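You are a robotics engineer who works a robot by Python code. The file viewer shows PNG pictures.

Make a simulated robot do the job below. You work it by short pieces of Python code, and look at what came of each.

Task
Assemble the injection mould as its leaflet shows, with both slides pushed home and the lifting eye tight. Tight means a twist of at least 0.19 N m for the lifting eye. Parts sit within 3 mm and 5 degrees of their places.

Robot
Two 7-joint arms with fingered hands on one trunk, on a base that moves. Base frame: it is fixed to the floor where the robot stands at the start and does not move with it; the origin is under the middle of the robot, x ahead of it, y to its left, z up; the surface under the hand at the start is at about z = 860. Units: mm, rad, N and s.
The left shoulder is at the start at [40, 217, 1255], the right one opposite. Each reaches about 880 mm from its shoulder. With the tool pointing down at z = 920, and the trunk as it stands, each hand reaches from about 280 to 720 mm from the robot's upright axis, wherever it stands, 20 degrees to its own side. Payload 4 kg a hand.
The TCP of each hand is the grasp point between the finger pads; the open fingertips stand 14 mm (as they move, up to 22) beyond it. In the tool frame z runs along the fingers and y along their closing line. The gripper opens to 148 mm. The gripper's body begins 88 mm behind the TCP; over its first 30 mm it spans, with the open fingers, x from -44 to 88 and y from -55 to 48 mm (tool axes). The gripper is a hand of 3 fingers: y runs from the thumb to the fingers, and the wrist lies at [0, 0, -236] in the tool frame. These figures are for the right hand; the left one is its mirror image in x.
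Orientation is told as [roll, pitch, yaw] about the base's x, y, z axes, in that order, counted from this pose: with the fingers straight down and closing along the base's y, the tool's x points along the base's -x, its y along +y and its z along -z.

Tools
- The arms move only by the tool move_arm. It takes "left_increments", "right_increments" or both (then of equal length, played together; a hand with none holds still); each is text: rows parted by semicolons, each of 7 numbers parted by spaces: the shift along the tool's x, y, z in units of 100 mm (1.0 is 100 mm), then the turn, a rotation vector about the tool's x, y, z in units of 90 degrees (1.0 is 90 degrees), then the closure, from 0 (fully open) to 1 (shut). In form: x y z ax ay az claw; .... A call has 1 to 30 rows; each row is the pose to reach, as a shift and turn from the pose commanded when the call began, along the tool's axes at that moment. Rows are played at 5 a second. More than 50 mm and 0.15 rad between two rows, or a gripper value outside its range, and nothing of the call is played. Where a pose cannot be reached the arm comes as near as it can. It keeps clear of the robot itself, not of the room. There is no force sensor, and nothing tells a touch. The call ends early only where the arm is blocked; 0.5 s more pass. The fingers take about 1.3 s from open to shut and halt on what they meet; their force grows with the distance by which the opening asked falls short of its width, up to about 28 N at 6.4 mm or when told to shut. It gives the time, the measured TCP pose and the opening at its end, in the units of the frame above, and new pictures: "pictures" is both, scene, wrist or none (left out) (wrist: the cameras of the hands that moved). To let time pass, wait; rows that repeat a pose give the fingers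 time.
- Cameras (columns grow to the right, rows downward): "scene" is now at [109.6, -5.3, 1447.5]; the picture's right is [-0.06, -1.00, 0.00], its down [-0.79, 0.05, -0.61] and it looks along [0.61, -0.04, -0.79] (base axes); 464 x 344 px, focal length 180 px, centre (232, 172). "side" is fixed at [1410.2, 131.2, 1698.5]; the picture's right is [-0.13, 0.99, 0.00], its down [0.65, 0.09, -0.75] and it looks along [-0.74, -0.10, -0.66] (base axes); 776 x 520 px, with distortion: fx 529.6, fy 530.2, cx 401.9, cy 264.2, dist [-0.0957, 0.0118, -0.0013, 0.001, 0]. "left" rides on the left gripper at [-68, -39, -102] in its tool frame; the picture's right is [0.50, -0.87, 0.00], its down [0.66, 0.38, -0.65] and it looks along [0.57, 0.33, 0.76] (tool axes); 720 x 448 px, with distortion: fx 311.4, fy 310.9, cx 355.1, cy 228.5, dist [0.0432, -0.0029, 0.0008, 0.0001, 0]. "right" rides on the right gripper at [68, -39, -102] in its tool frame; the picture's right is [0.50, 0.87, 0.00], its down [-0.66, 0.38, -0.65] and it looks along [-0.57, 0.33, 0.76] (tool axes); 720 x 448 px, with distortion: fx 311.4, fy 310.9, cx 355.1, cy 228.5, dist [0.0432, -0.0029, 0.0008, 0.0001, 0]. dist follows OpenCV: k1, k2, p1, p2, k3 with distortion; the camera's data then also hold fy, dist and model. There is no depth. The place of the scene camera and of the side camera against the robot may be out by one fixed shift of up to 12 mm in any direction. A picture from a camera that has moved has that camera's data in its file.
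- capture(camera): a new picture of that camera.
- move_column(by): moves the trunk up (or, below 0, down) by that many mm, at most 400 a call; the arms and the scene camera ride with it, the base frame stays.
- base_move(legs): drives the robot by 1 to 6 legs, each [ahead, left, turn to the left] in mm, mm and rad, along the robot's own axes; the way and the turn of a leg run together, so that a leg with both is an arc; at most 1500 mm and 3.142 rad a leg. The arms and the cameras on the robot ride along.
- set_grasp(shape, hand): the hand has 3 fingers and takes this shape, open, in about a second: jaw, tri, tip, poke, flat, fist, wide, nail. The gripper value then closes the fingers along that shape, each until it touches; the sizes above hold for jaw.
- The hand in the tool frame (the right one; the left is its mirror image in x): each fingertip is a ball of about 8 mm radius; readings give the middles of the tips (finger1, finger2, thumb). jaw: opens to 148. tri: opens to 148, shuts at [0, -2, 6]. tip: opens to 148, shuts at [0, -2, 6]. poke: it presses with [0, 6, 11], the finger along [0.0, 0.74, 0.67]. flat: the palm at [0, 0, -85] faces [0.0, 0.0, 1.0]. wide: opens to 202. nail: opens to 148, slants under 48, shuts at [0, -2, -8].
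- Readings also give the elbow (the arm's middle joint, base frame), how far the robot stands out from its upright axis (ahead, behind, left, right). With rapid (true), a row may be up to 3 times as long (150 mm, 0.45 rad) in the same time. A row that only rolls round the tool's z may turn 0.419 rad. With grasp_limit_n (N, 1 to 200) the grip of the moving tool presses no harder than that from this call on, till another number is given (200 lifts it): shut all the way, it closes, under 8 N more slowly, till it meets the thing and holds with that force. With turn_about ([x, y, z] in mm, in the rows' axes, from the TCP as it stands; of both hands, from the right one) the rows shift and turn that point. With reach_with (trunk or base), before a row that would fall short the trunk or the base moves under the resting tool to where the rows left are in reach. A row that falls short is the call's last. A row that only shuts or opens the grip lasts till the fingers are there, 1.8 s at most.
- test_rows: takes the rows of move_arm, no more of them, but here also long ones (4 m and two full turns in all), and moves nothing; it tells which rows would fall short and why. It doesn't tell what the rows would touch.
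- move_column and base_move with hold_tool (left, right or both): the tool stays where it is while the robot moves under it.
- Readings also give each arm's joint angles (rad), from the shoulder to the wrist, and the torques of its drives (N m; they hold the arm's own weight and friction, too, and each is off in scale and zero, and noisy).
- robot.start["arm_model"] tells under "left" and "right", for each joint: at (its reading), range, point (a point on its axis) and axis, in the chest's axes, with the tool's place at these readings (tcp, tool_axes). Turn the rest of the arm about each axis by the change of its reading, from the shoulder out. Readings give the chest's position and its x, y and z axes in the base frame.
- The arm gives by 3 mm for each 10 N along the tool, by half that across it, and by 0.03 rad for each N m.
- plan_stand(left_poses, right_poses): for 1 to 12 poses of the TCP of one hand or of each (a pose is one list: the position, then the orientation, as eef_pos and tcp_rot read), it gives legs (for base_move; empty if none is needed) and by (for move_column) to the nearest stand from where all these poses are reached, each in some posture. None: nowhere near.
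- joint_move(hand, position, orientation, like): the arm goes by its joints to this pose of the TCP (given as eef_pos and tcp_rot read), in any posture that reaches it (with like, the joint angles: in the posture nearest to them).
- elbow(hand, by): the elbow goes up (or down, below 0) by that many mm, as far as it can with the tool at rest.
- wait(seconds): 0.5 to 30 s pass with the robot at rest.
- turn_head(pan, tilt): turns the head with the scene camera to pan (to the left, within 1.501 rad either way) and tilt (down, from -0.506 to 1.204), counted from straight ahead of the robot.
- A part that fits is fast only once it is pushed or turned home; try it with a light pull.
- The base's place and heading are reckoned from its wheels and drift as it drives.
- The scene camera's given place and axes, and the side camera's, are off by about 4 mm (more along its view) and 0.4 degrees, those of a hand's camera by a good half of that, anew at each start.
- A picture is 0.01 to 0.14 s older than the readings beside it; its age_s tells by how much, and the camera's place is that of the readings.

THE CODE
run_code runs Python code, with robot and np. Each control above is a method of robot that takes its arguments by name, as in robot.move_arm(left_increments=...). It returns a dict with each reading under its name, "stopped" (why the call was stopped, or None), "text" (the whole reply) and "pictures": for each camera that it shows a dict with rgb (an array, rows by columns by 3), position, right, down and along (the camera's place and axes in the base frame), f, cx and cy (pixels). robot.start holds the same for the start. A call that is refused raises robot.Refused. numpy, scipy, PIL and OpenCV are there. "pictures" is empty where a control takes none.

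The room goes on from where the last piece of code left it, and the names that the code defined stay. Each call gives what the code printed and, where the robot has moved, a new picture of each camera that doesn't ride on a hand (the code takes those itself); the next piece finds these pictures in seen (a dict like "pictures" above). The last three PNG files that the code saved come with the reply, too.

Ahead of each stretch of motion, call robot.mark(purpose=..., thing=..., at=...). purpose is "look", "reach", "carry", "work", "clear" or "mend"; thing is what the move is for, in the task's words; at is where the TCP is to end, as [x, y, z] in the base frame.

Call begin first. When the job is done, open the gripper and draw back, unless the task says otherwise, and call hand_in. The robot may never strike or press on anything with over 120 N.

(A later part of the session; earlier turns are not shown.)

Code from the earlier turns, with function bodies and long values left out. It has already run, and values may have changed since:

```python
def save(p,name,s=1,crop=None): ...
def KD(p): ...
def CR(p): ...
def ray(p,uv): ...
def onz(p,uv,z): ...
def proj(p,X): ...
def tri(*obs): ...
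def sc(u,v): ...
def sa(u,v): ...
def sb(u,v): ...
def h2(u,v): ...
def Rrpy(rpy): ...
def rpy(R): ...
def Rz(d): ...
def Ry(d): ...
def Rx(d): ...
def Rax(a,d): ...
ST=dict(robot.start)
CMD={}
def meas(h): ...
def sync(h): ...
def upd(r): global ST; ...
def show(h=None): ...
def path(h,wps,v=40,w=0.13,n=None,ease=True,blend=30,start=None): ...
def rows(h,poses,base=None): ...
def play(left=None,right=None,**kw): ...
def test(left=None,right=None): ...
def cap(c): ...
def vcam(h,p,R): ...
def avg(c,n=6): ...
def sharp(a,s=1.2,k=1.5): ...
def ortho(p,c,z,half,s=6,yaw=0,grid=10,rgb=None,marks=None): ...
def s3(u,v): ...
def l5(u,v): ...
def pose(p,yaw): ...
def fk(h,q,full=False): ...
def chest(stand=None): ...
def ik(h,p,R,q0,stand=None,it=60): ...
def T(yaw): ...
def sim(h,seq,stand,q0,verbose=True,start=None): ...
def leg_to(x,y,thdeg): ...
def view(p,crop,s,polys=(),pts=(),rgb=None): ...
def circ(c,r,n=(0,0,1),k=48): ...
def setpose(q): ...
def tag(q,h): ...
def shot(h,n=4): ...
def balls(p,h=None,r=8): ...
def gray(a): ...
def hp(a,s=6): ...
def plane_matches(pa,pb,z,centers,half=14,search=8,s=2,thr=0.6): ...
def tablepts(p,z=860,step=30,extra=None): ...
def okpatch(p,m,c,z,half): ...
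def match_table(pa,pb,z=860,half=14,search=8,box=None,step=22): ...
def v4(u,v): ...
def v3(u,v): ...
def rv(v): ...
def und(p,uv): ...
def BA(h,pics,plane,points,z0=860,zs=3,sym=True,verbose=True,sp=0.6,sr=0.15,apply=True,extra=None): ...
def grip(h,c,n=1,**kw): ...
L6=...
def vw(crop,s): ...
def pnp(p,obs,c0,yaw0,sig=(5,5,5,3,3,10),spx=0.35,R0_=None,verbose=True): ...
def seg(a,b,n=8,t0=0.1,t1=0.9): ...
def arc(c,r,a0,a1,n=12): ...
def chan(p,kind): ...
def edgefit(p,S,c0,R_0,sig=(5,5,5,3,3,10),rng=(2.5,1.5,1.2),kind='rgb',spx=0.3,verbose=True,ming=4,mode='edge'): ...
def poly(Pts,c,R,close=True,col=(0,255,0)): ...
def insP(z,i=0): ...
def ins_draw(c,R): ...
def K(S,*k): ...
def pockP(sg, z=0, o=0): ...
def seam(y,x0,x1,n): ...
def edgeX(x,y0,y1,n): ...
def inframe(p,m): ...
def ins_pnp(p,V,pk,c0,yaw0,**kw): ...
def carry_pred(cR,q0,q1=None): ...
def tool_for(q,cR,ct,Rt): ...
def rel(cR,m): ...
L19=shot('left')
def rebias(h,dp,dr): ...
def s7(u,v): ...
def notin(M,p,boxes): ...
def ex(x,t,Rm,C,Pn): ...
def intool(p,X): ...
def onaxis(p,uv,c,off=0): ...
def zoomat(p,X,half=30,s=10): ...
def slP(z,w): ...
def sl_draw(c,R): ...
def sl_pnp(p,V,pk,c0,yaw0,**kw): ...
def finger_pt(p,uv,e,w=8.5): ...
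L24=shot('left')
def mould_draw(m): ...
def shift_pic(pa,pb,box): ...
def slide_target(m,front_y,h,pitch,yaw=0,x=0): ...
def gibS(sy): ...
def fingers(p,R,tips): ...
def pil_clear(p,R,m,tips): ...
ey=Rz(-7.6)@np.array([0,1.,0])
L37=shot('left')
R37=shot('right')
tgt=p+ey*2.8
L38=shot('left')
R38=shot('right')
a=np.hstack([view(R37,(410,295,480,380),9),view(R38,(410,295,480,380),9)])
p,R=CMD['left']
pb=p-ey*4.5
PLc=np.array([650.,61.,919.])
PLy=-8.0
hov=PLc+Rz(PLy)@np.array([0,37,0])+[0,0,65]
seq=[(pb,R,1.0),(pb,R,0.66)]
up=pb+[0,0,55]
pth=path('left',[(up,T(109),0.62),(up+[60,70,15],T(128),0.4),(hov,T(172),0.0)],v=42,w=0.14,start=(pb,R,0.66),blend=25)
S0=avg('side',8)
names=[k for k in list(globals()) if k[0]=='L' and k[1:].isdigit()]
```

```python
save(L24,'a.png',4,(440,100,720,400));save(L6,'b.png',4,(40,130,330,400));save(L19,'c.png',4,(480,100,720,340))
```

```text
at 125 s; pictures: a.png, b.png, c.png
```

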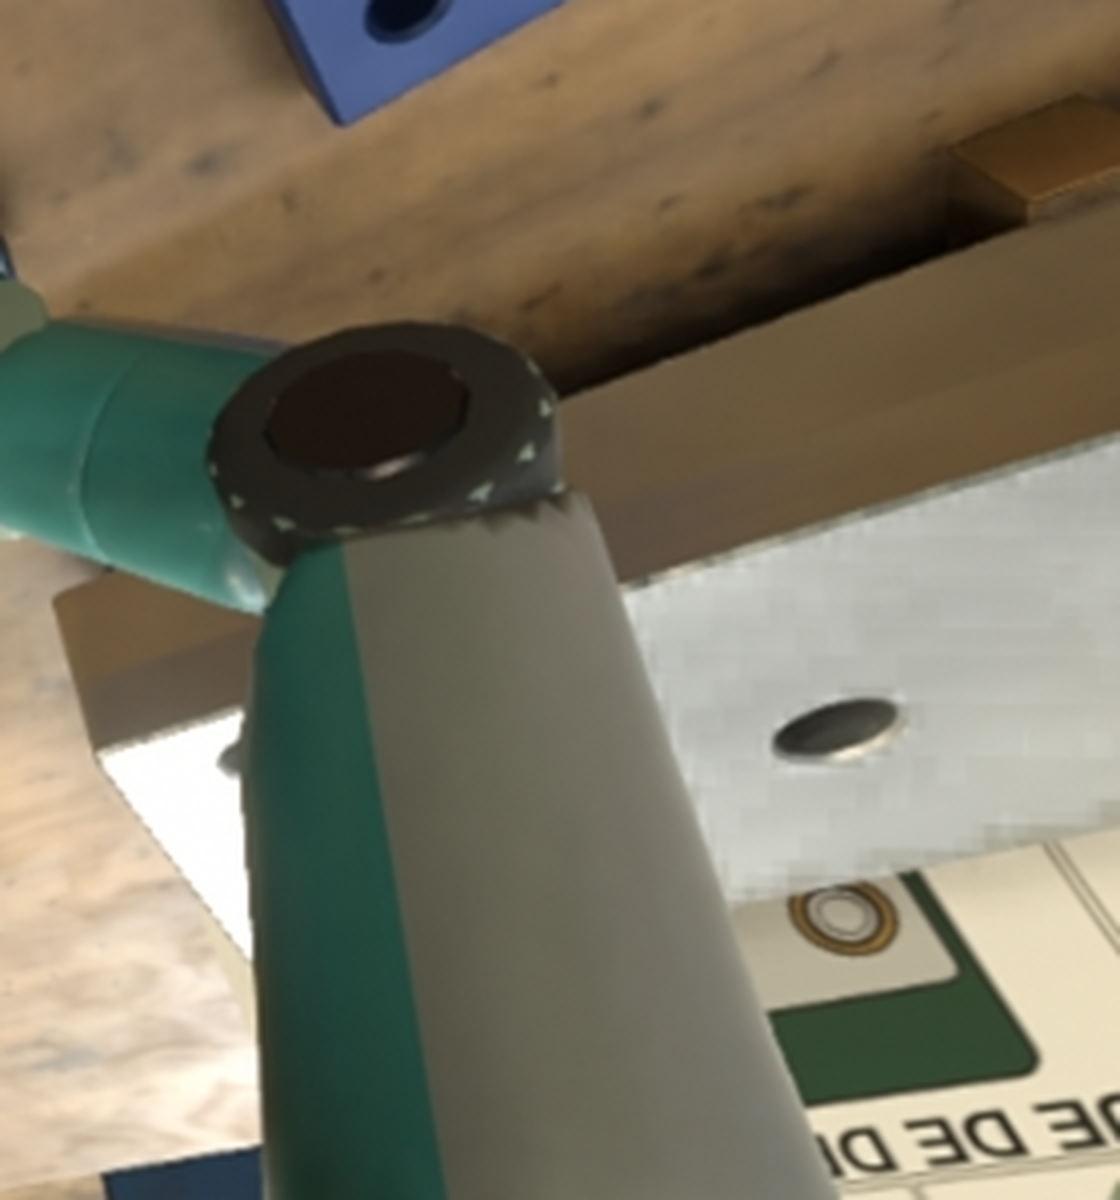

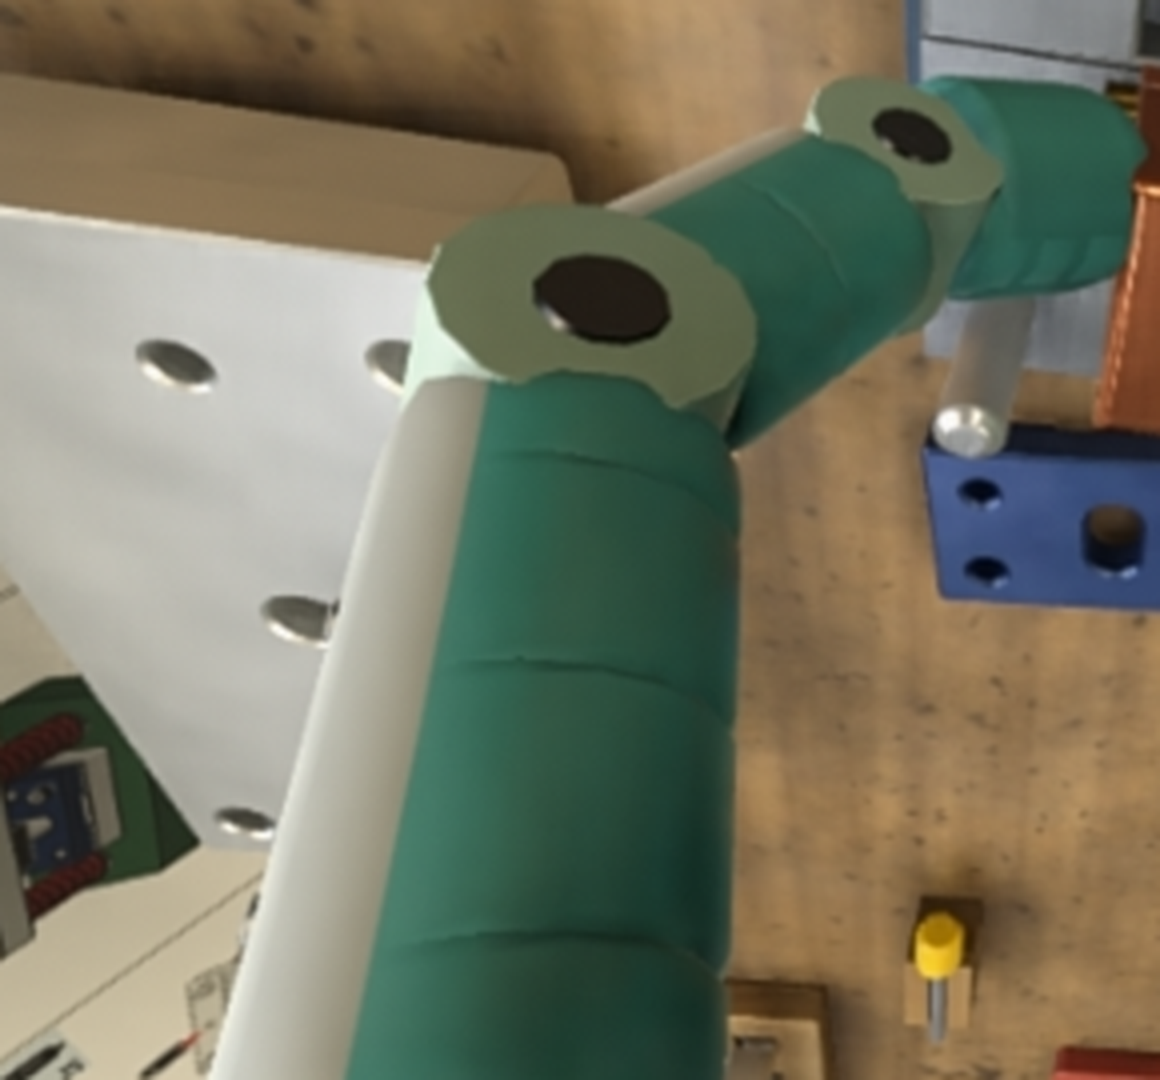

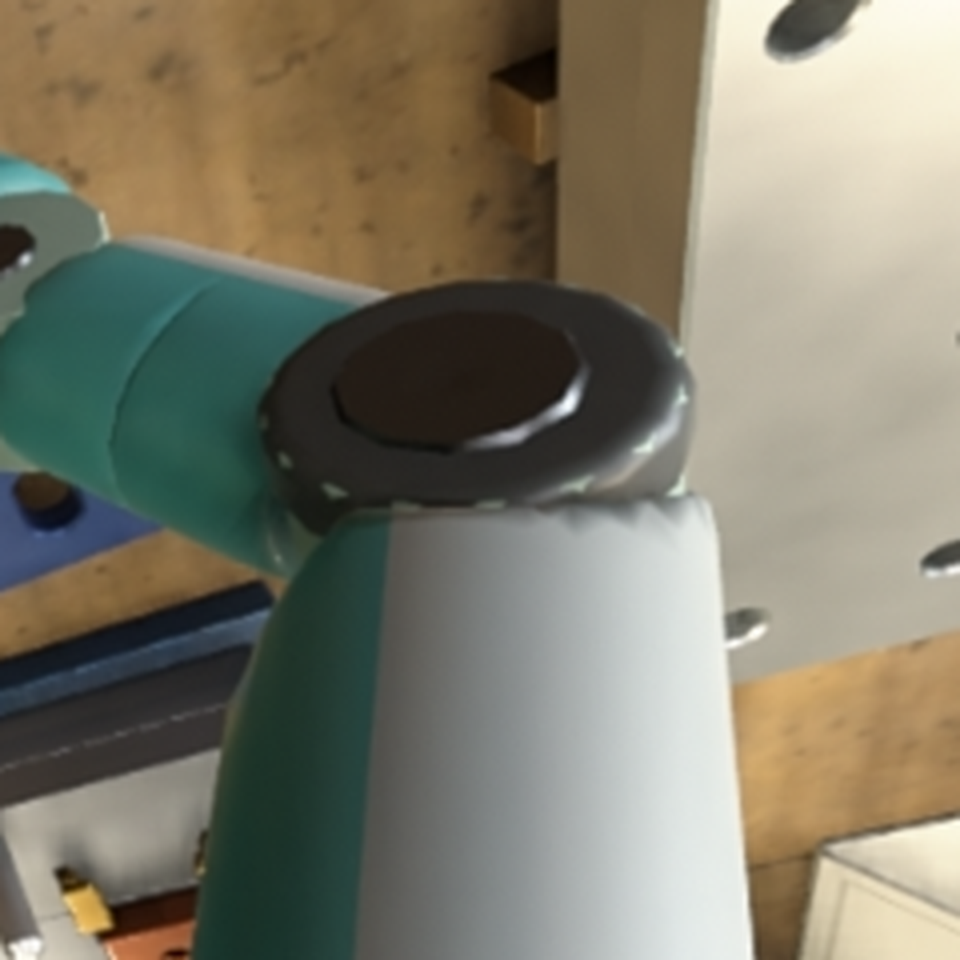

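```python
robot.mark(purpose='clear',thing='second slide',at=up.round().tolist())
r=play(left=seq)
show('left');print(ST['left_fingertips'])
L39=shot('left')
save(L39,'a.png',3.5,(200,0,520,290))
```

```text
left pos [ 433.3 -163.3  932.1] rpy [2.35, -0.97, 108.98] w 51.4 cmd-meas [-1.3   2.05  0.69] q [1.34, -0.02, -1.55, 1.54, -2.39, 1.92, 1.4] elb [442.2, 118.9, 1173.0]
t 127.1 stopped None base [29.2, -3.8, -0.138] chest [32.5, -8.1, 1256.9]
[[-29.4, 17.4, 6.4], [28.8, 16.4, 5.4], [-0.6, -32.3, 6.5]]
shot left cmd [ 432.   -161.25  932.79] meas-cmd [ 1.3  -2.05 -0.69] pic-cmd [ 1.8  -2.63 -1.87] rot [0.21, 0.05, -0.22] [0.22, 0.05, -0.24] w 51.4
at 127 s; pictures: scene, side, a.png
```

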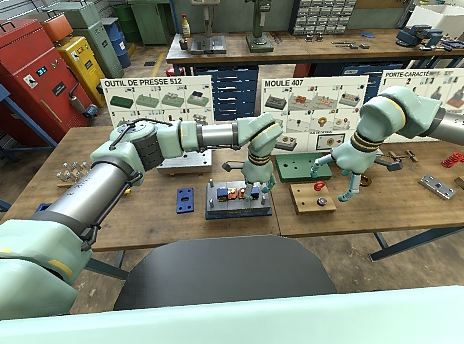

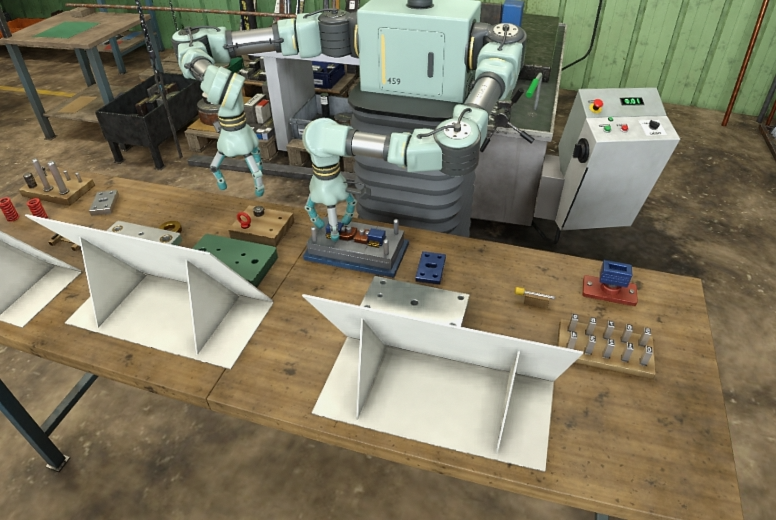

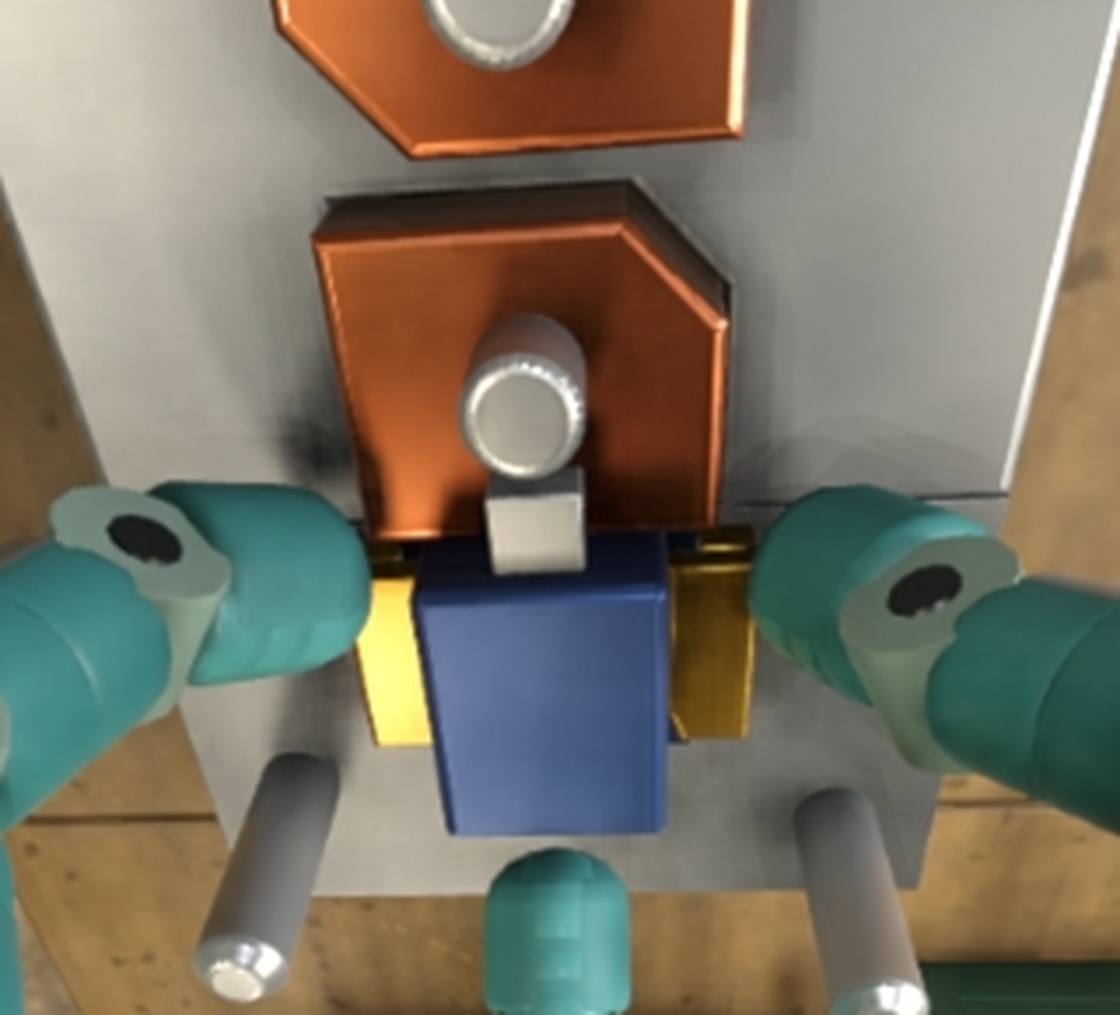

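```python
robot.mark(purpose='reach',thing='top plate',at=(hov-[0,0,65]).round().tolist())
r=play(left=pth)
show()
L40=shot('left',6);R40=shot('right',8)
SC40=avg('scene',10);S40=avg('side',10)
save(L40,'a.png',2);save(R40,'b.png',5,(360,260,540,440));save(view(S40,(295,205,425,285),9),'c.png')
```

```text
left pos [655.9  93.9 982.5] rpy [0.06, -0.17, 171.6] w 148.1 cmd-meas [-0.75  3.74  1.5 ] q [1.42, 0.46, -1.37, 1.22, -2.41, 2.01, 1.64] elb [450.6, 291.6, 1207.2]
right pos [ 374.7 -393.8  999.8] rpy [0.4, 0.06, 21.94] w 95.9 cmd-meas [0.3 3.8 0.2] q [1.52, 1.19, -1.57, 2.13, -2.2, 1.87, 1.39] elb [153.1, -572.4, 1247.5]
t 130.0 stopped None base [29.2, -3.9, -0.136] chest [34.5, -6.2, 1253.4]
shot left cmd [655.15  97.64 984.  ] meas-cmd [ 0.75 -3.74 -1.5 ] pic-cmd [ 1.45 -2.63 -1.27] rot [-0.03, 0.18, -0.4] [-0.1, 0.14, -0.31] w 148.1
shot right cmd [ 375. -390. 1000.] meas-cmd [-0.3 -3.8 -0.2] pic-cmd [-0.48 -4.82 -2.5 ] rot [0.35, 0.2, -0.06] [0.4, 0.15, 0.05] w 95.9
at 130 s; pictures: scene, side, a.png, b.png, c.png
```

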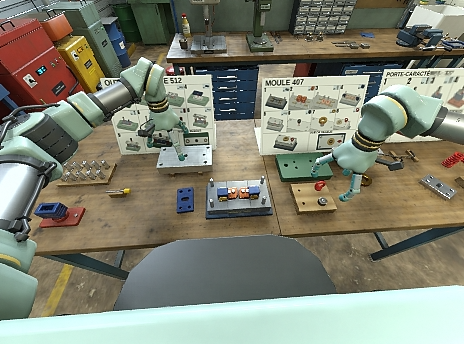

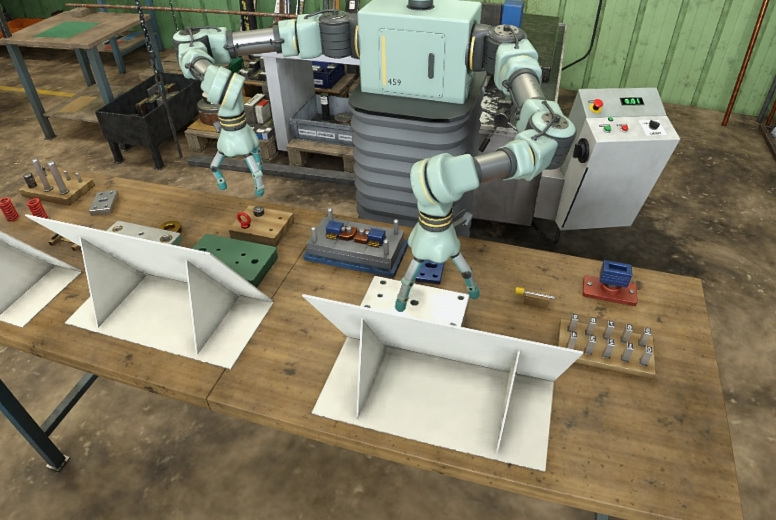

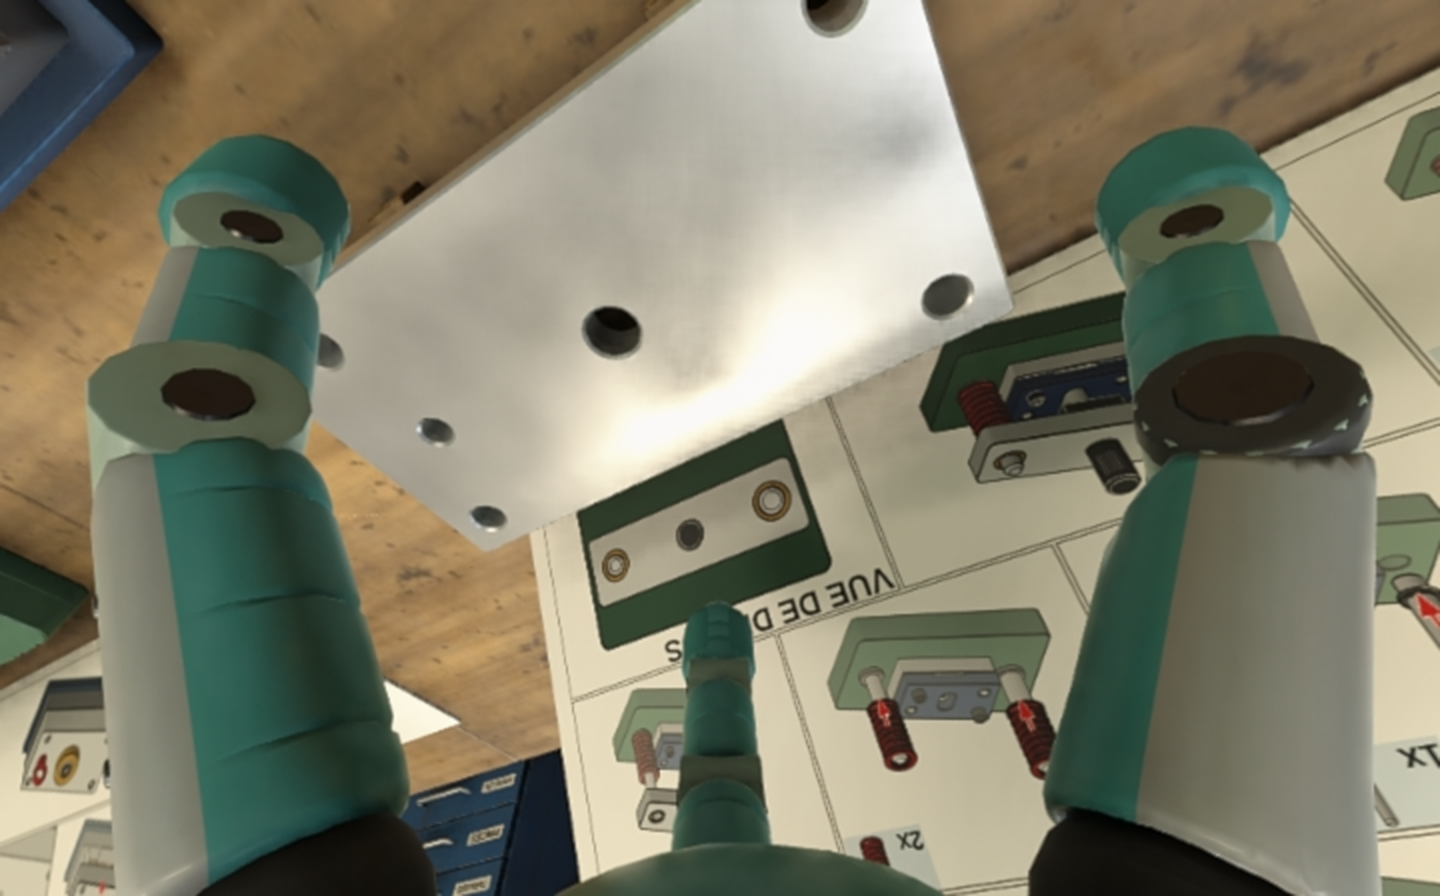

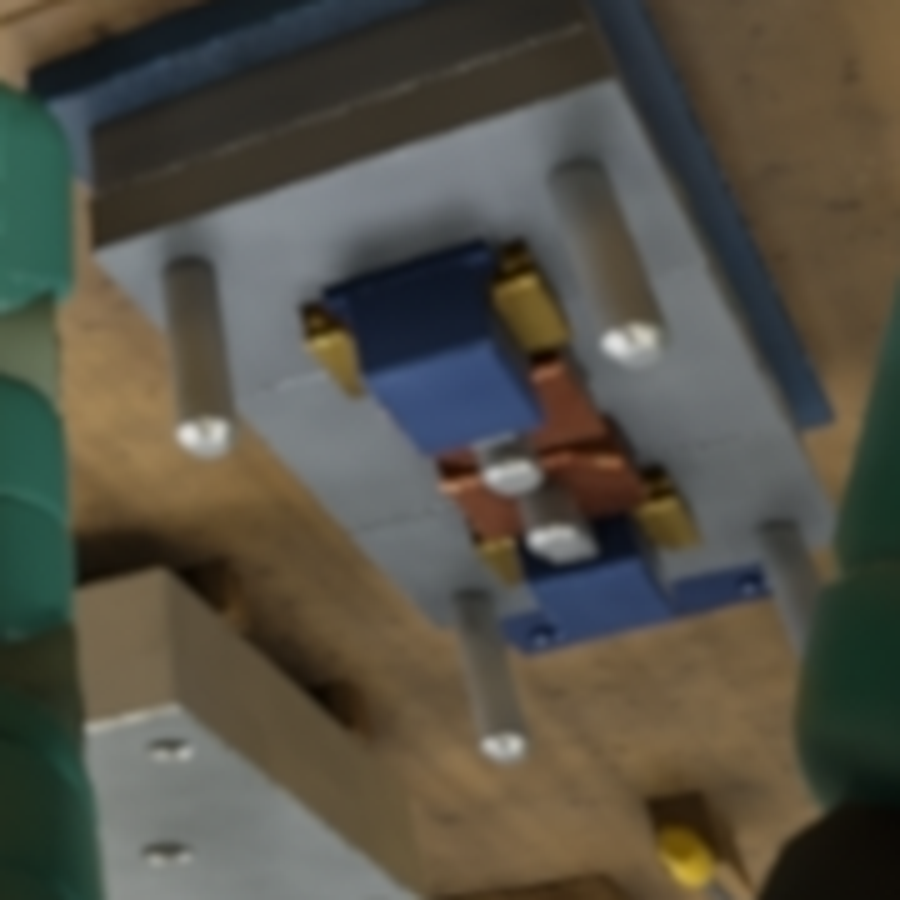

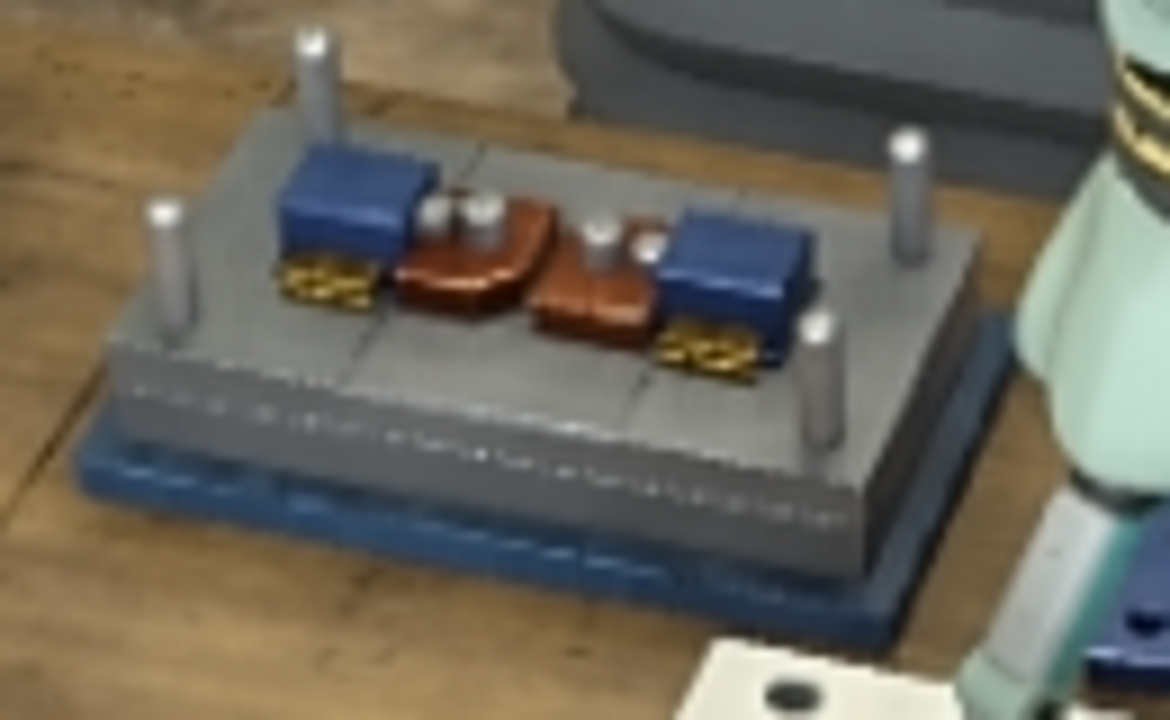

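```python
im=ortho(L40,(650,61),919,(75,125),s=5.5,yaw=-8)
save(im,'a.png')
im=ortho(S0,(650,61),919,(75,125),s=5.5,yaw=-8)
save(im,'b.png')
```

```text
at 130 s; pictures: a.png, b.png
```

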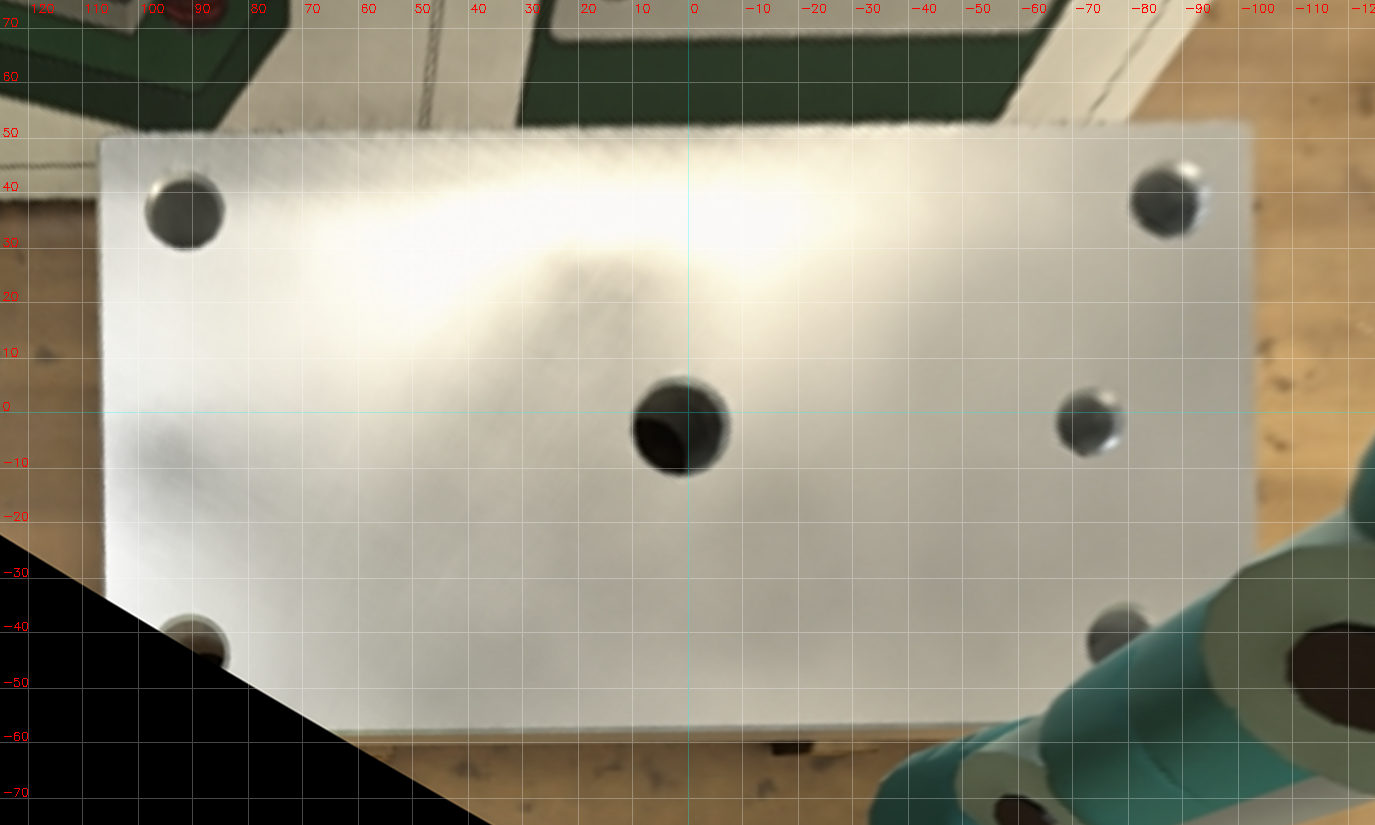

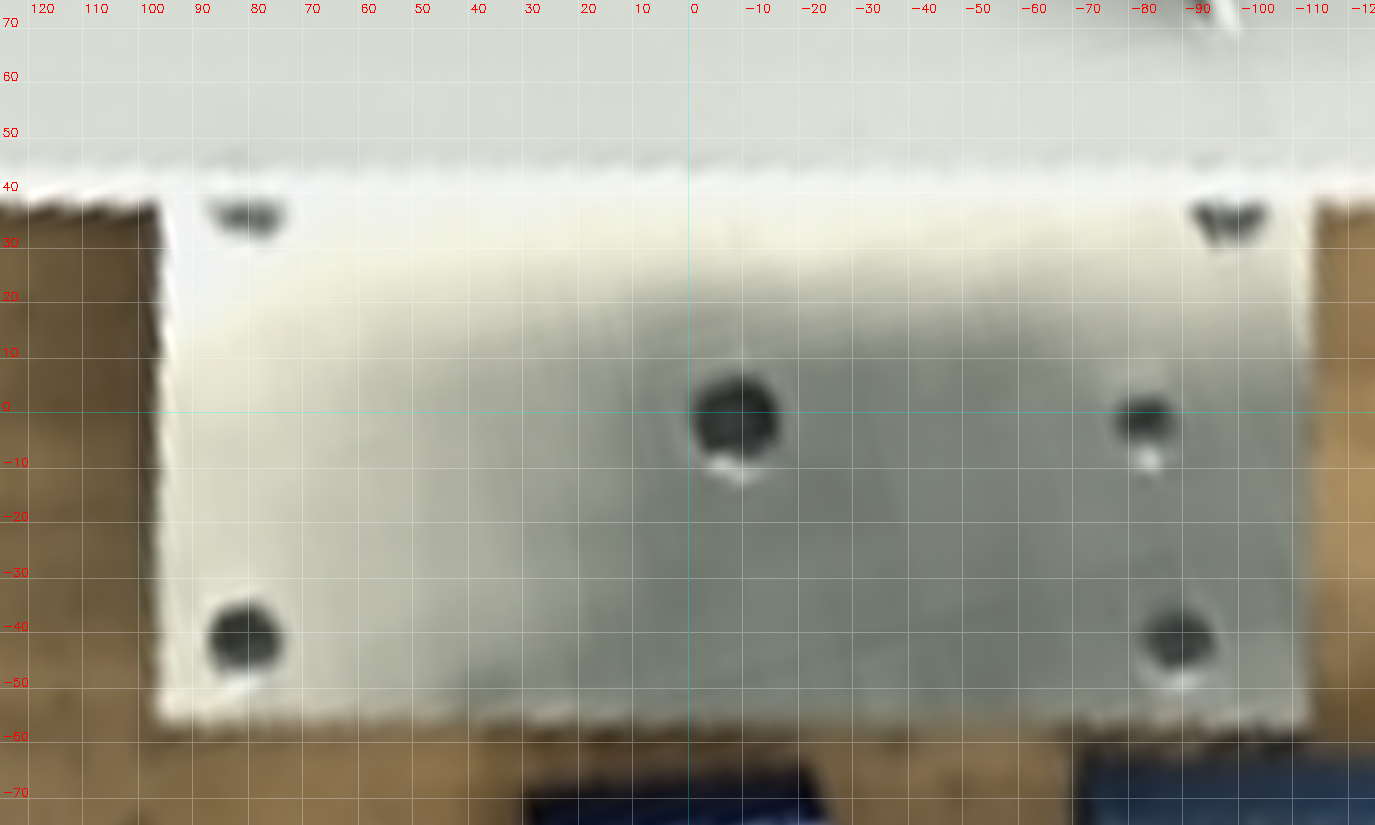

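```python
HOL=[(-40,89.6),(40,89.6),(40,-89.6),(-40,-80.3)];PW,PLN=54.8,104.8
def pl_draw(c,R,th=40):
    out=[poly([(-PW,-PLN,0),(PW,-PLN,0),(PW,PLN,0),(-PW,PLN,0)],c,R)]
    out+=[(circ((x,y,0),7.1)@R.T+c,(0,255,0)) for x,y in HOL]+[(circ((0,0,0),9.1)@R.T+c,(0,255,0)),(circ((0,-74.6,0),6.2)@R.T+c,(0,255,0))]
    if th: out.append(poly([(-PW,PLN,-th),(-PW,-PLN,-th),(PW,-PLN,-th)],c,R,close=False,col=(255,255,0)))
    return out
SP=seg((PW,-PLN,0),(PW,PLN,0),16,.03,.97)+seg((-PW,-55,0),(-PW,55,0),10)+seg((-25,PLN,0),(PW,PLN,0),8)+seg((-20,-PLN,0),(PW,-PLN,0),8)+arc((0,0,0),9.1,0,340,14)+arc((40,89.6,0),7.1,90,300,8)+arc((40,-89.6,0),7.1,70,220,6)+arc((0,-74.6,0),6.2,70,220,6)
c0=np.array([650,61,919.])+Rz(-8)@np.array([-2.9,1.7,0])
p40=edgefit(L40,SP,c0,Rz(-7.4),sig=(3,3,3,1,1,1));print(np.round(edgefit.e,1))
save(view(L40,(130,0,530,300),3.4,pl_draw(*p40)),'a.png')
save(view(R40,(340,350,480,448),9,pl_draw(*p40)),'b.png')
save(view(L24,(440,100,720,400),4,pl_draw(*p40)),'c.png')
```

```text
fit c [648.0, 62.74, 919.11] rpy [-0.05, 0.66, -7.39] sd [0.04, 0.06, 0.11, 0.07, 0.14, 0.05] n 73 / 76 rms 0.36
[ 0.   0.4 -0.5 -0.   0.1  0.2  0.1  0.3 -0.   0.   0.8  0.5  0.3  0.9  0.2 -0.3 -0.3 -0.2 -0.3 -0.2 -0.2 -0.2 -0.1 -0.1 -0.1  0.  -0.3 -0.1 -0.   0.2  0.4
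  0.6  nan  0.2  0.6 -0.9  0.3 -0.2  0.  -0.   0.  -0.2  0.5  0.6  nan  0.8  0.6  0.1 -0.1 -0.2 -0.5 -0.4  0.   0.1  0.4  0.5 -0.5 -0.1  0.4  0.3  0.2  0.2
 -0.1 -0.1  0.4  0.2  0.3  0.4  0.8  nan  0.3 -0.1 -0.3 -0.6 -0.4 -0.1]
at 130 s; pictures: a.png, b.png, c.png
```

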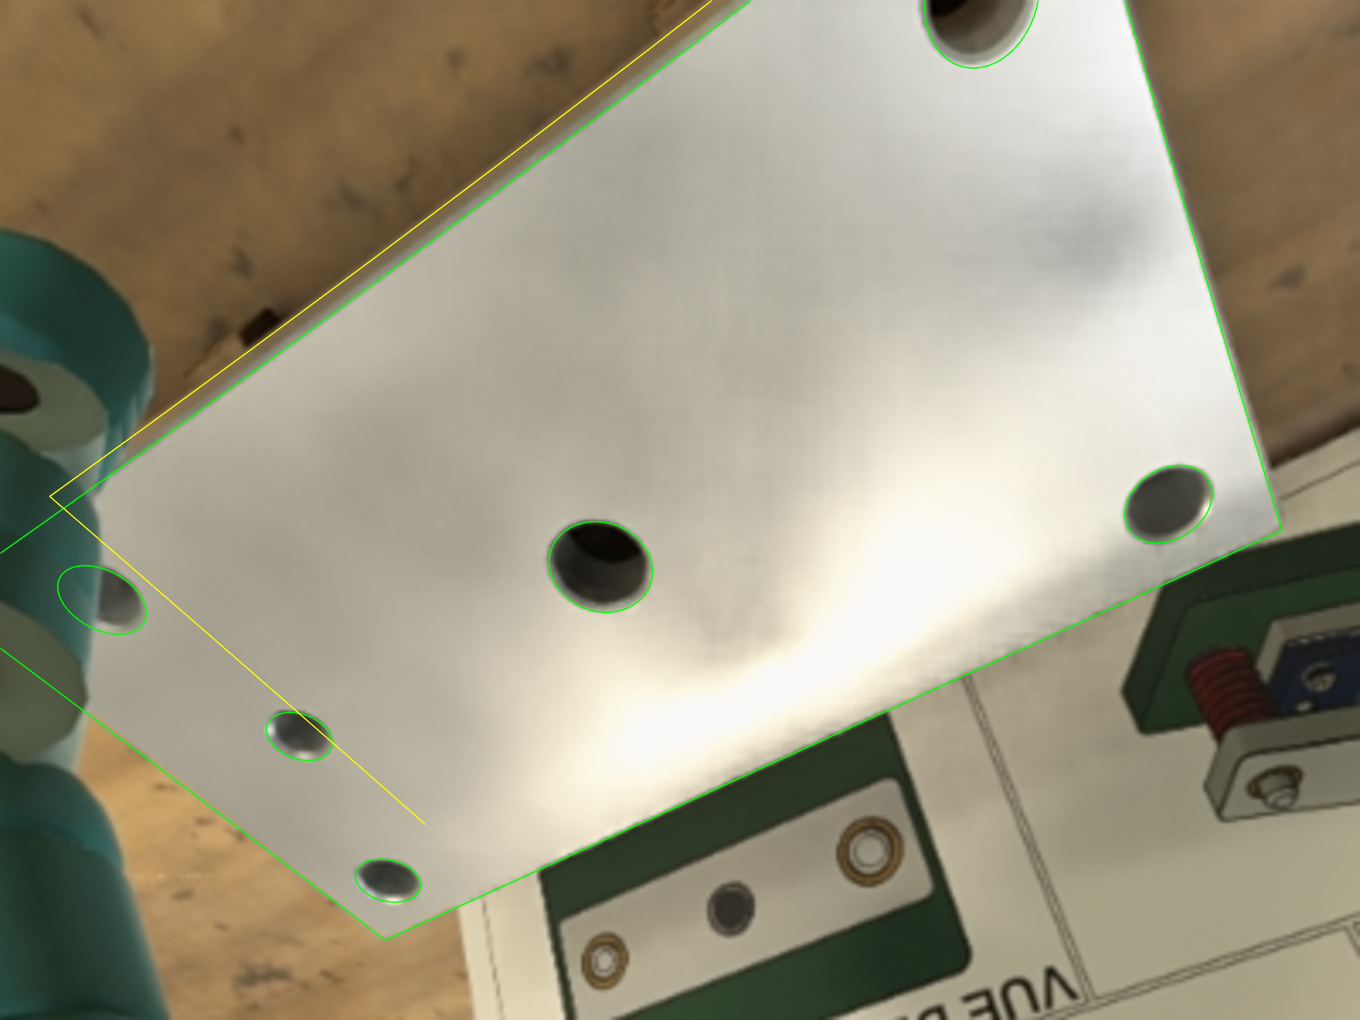

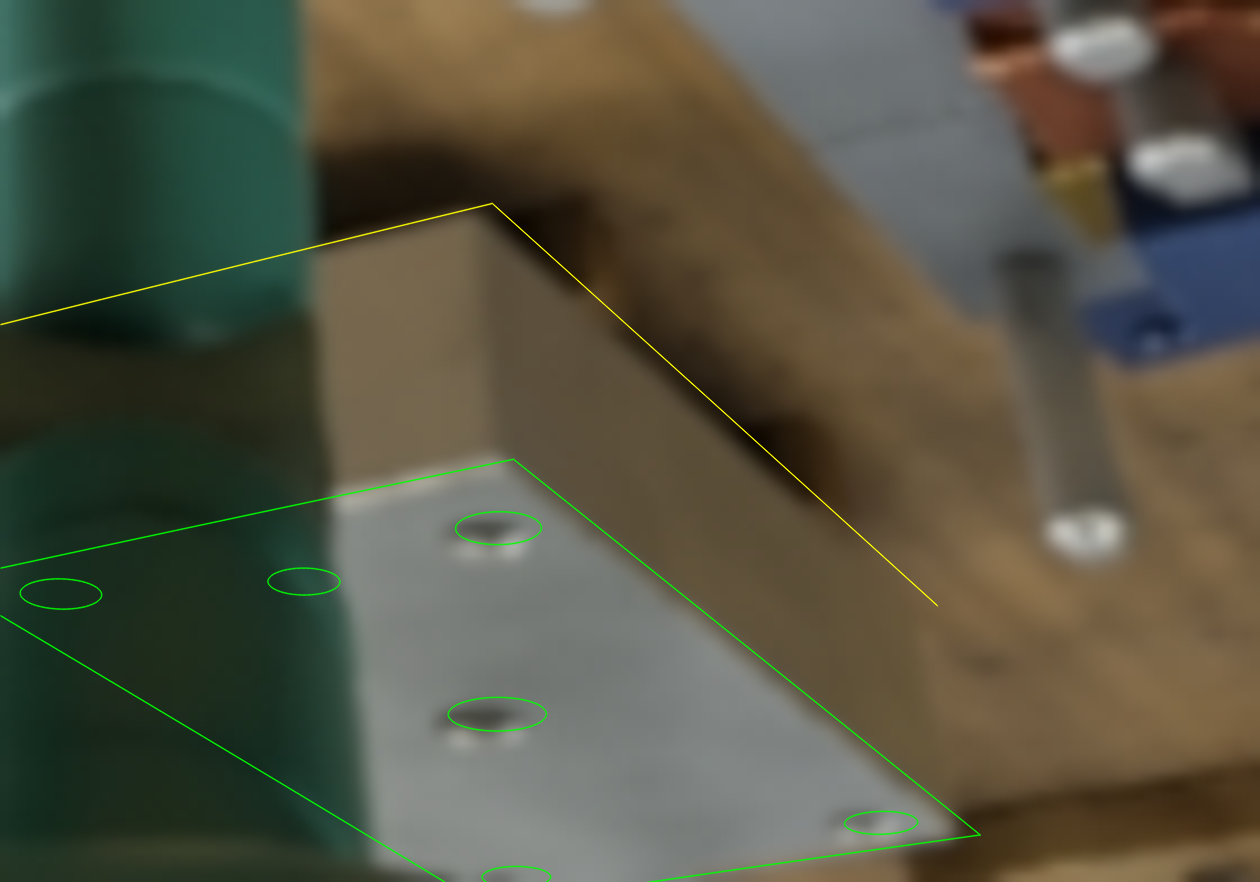

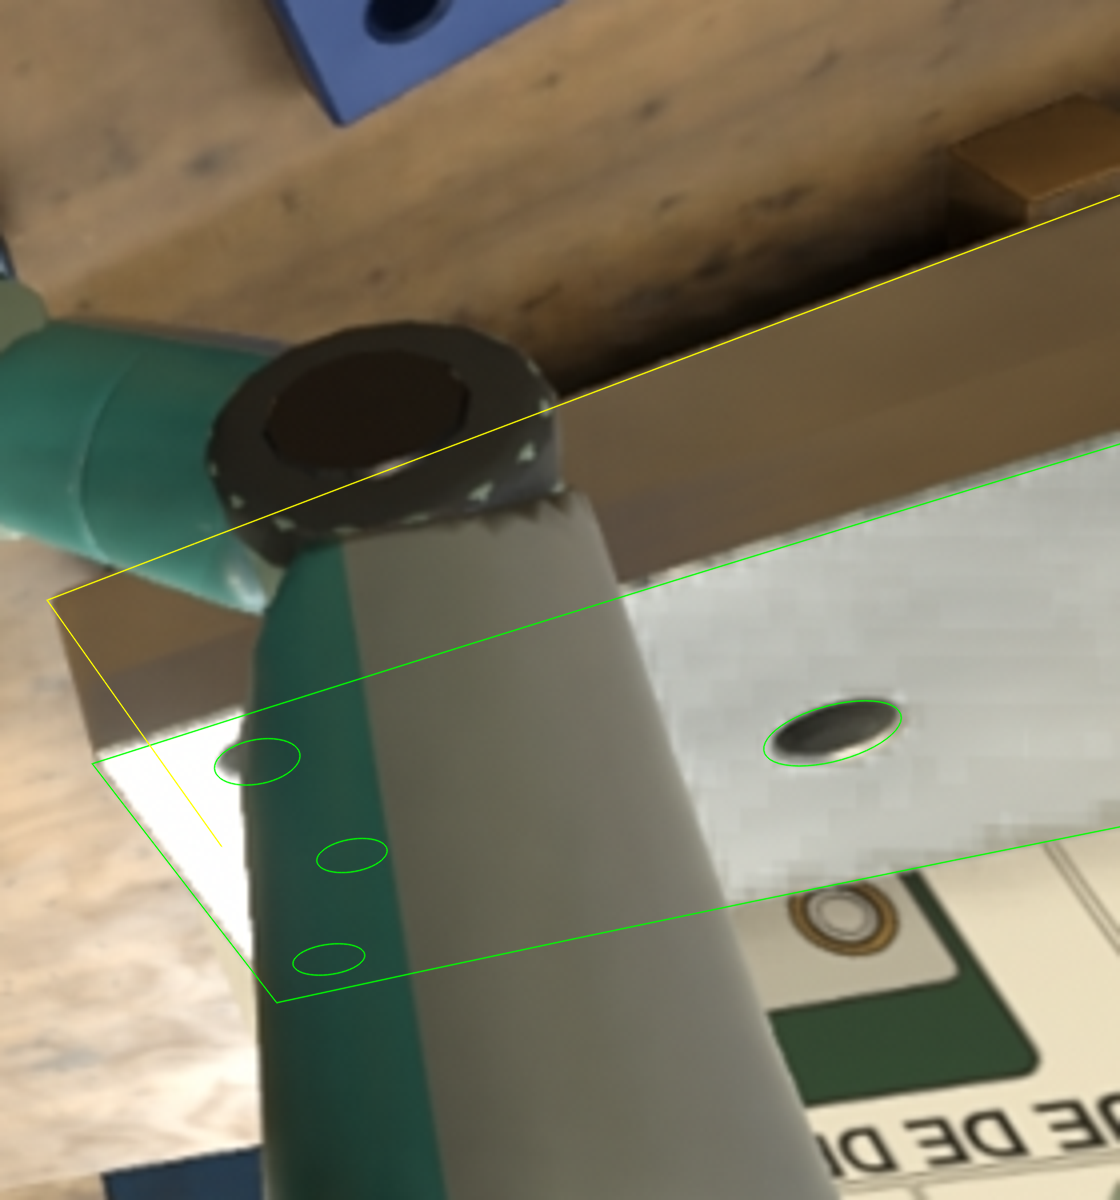

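```python
def totool(q):
    p,R=q['cmd'];return inframe(q,(p,R))
Q=totool(L40)
def onpl(q,uv,n,d0):
    o,d=ray(q,uv);n=np.array(n,float);return o+d*(d0-n@o)/(n@d)
for nm,uv in [('thumb distal pin',(1192,220)),('thumb mid pin',(1243,385))]:
    for off in(-8,-9,-10):
        print(nm,off,onpl(Q,h2(*uv),(1,0,0),off))
e1=np.array([-.866,.5,0]);n1=np.array([-.5,-.866,0])
for nm,uv in [('f1 distal pin',(252,228)),('f1 mid pin',(208,393))]:
    for off in(8,9,10):
        X=onpl(Q,h2(*uv),n1,off);print(nm,off,X@e1,X[2])
tips=np.array(ST['left_fingertips']);print(tips)
pl=[]
for t in tips:
    o=Q['position'];d=t-o
    pl+=[(circ(t,8,d),(255,0,0)),(circ(t,10.5,d),(255,255,0))]
save(view(Q,(0,0,720,448),2,pl),'a.png')
save(view(S40,(385,225,495,325),10),'b.png')
```

```text
thumb distal pin -8 [ -8.   -77.96 -14.89]
thumb distal pin -9 [ -9.   -77.3  -16.32]
thumb distal pin -10 [-10.   -76.64 -17.76]
thumb mid pin -8 [ -8.  -66.7 -46.3]
thumb mid pin -9 [ -9.   -66.23 -47.22]
thumb mid pin -10 [-10.   -65.75 -48.14]
f1 distal pin 8 78.37218955672522 -16.704859121782718
f1 distal pin 9 77.73418202492576 -18.15020056800877
f1 distal pin 10 77.0961744931263 -19.595542014234837
f1 mid pin 8 67.21240553139839 -47.54994119899175
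f1 mid pin 9 66.76300655830364 -48.47397806974321
f1 mid pin 10 66.31360758520891 -49.39801494049467
[[-70.1  41.1   6.6]
 [ 70.4  40.3   6.5]
 [ -0.2 -82.    6. ]]
at 130 s; pictures: a.png, b.png
```

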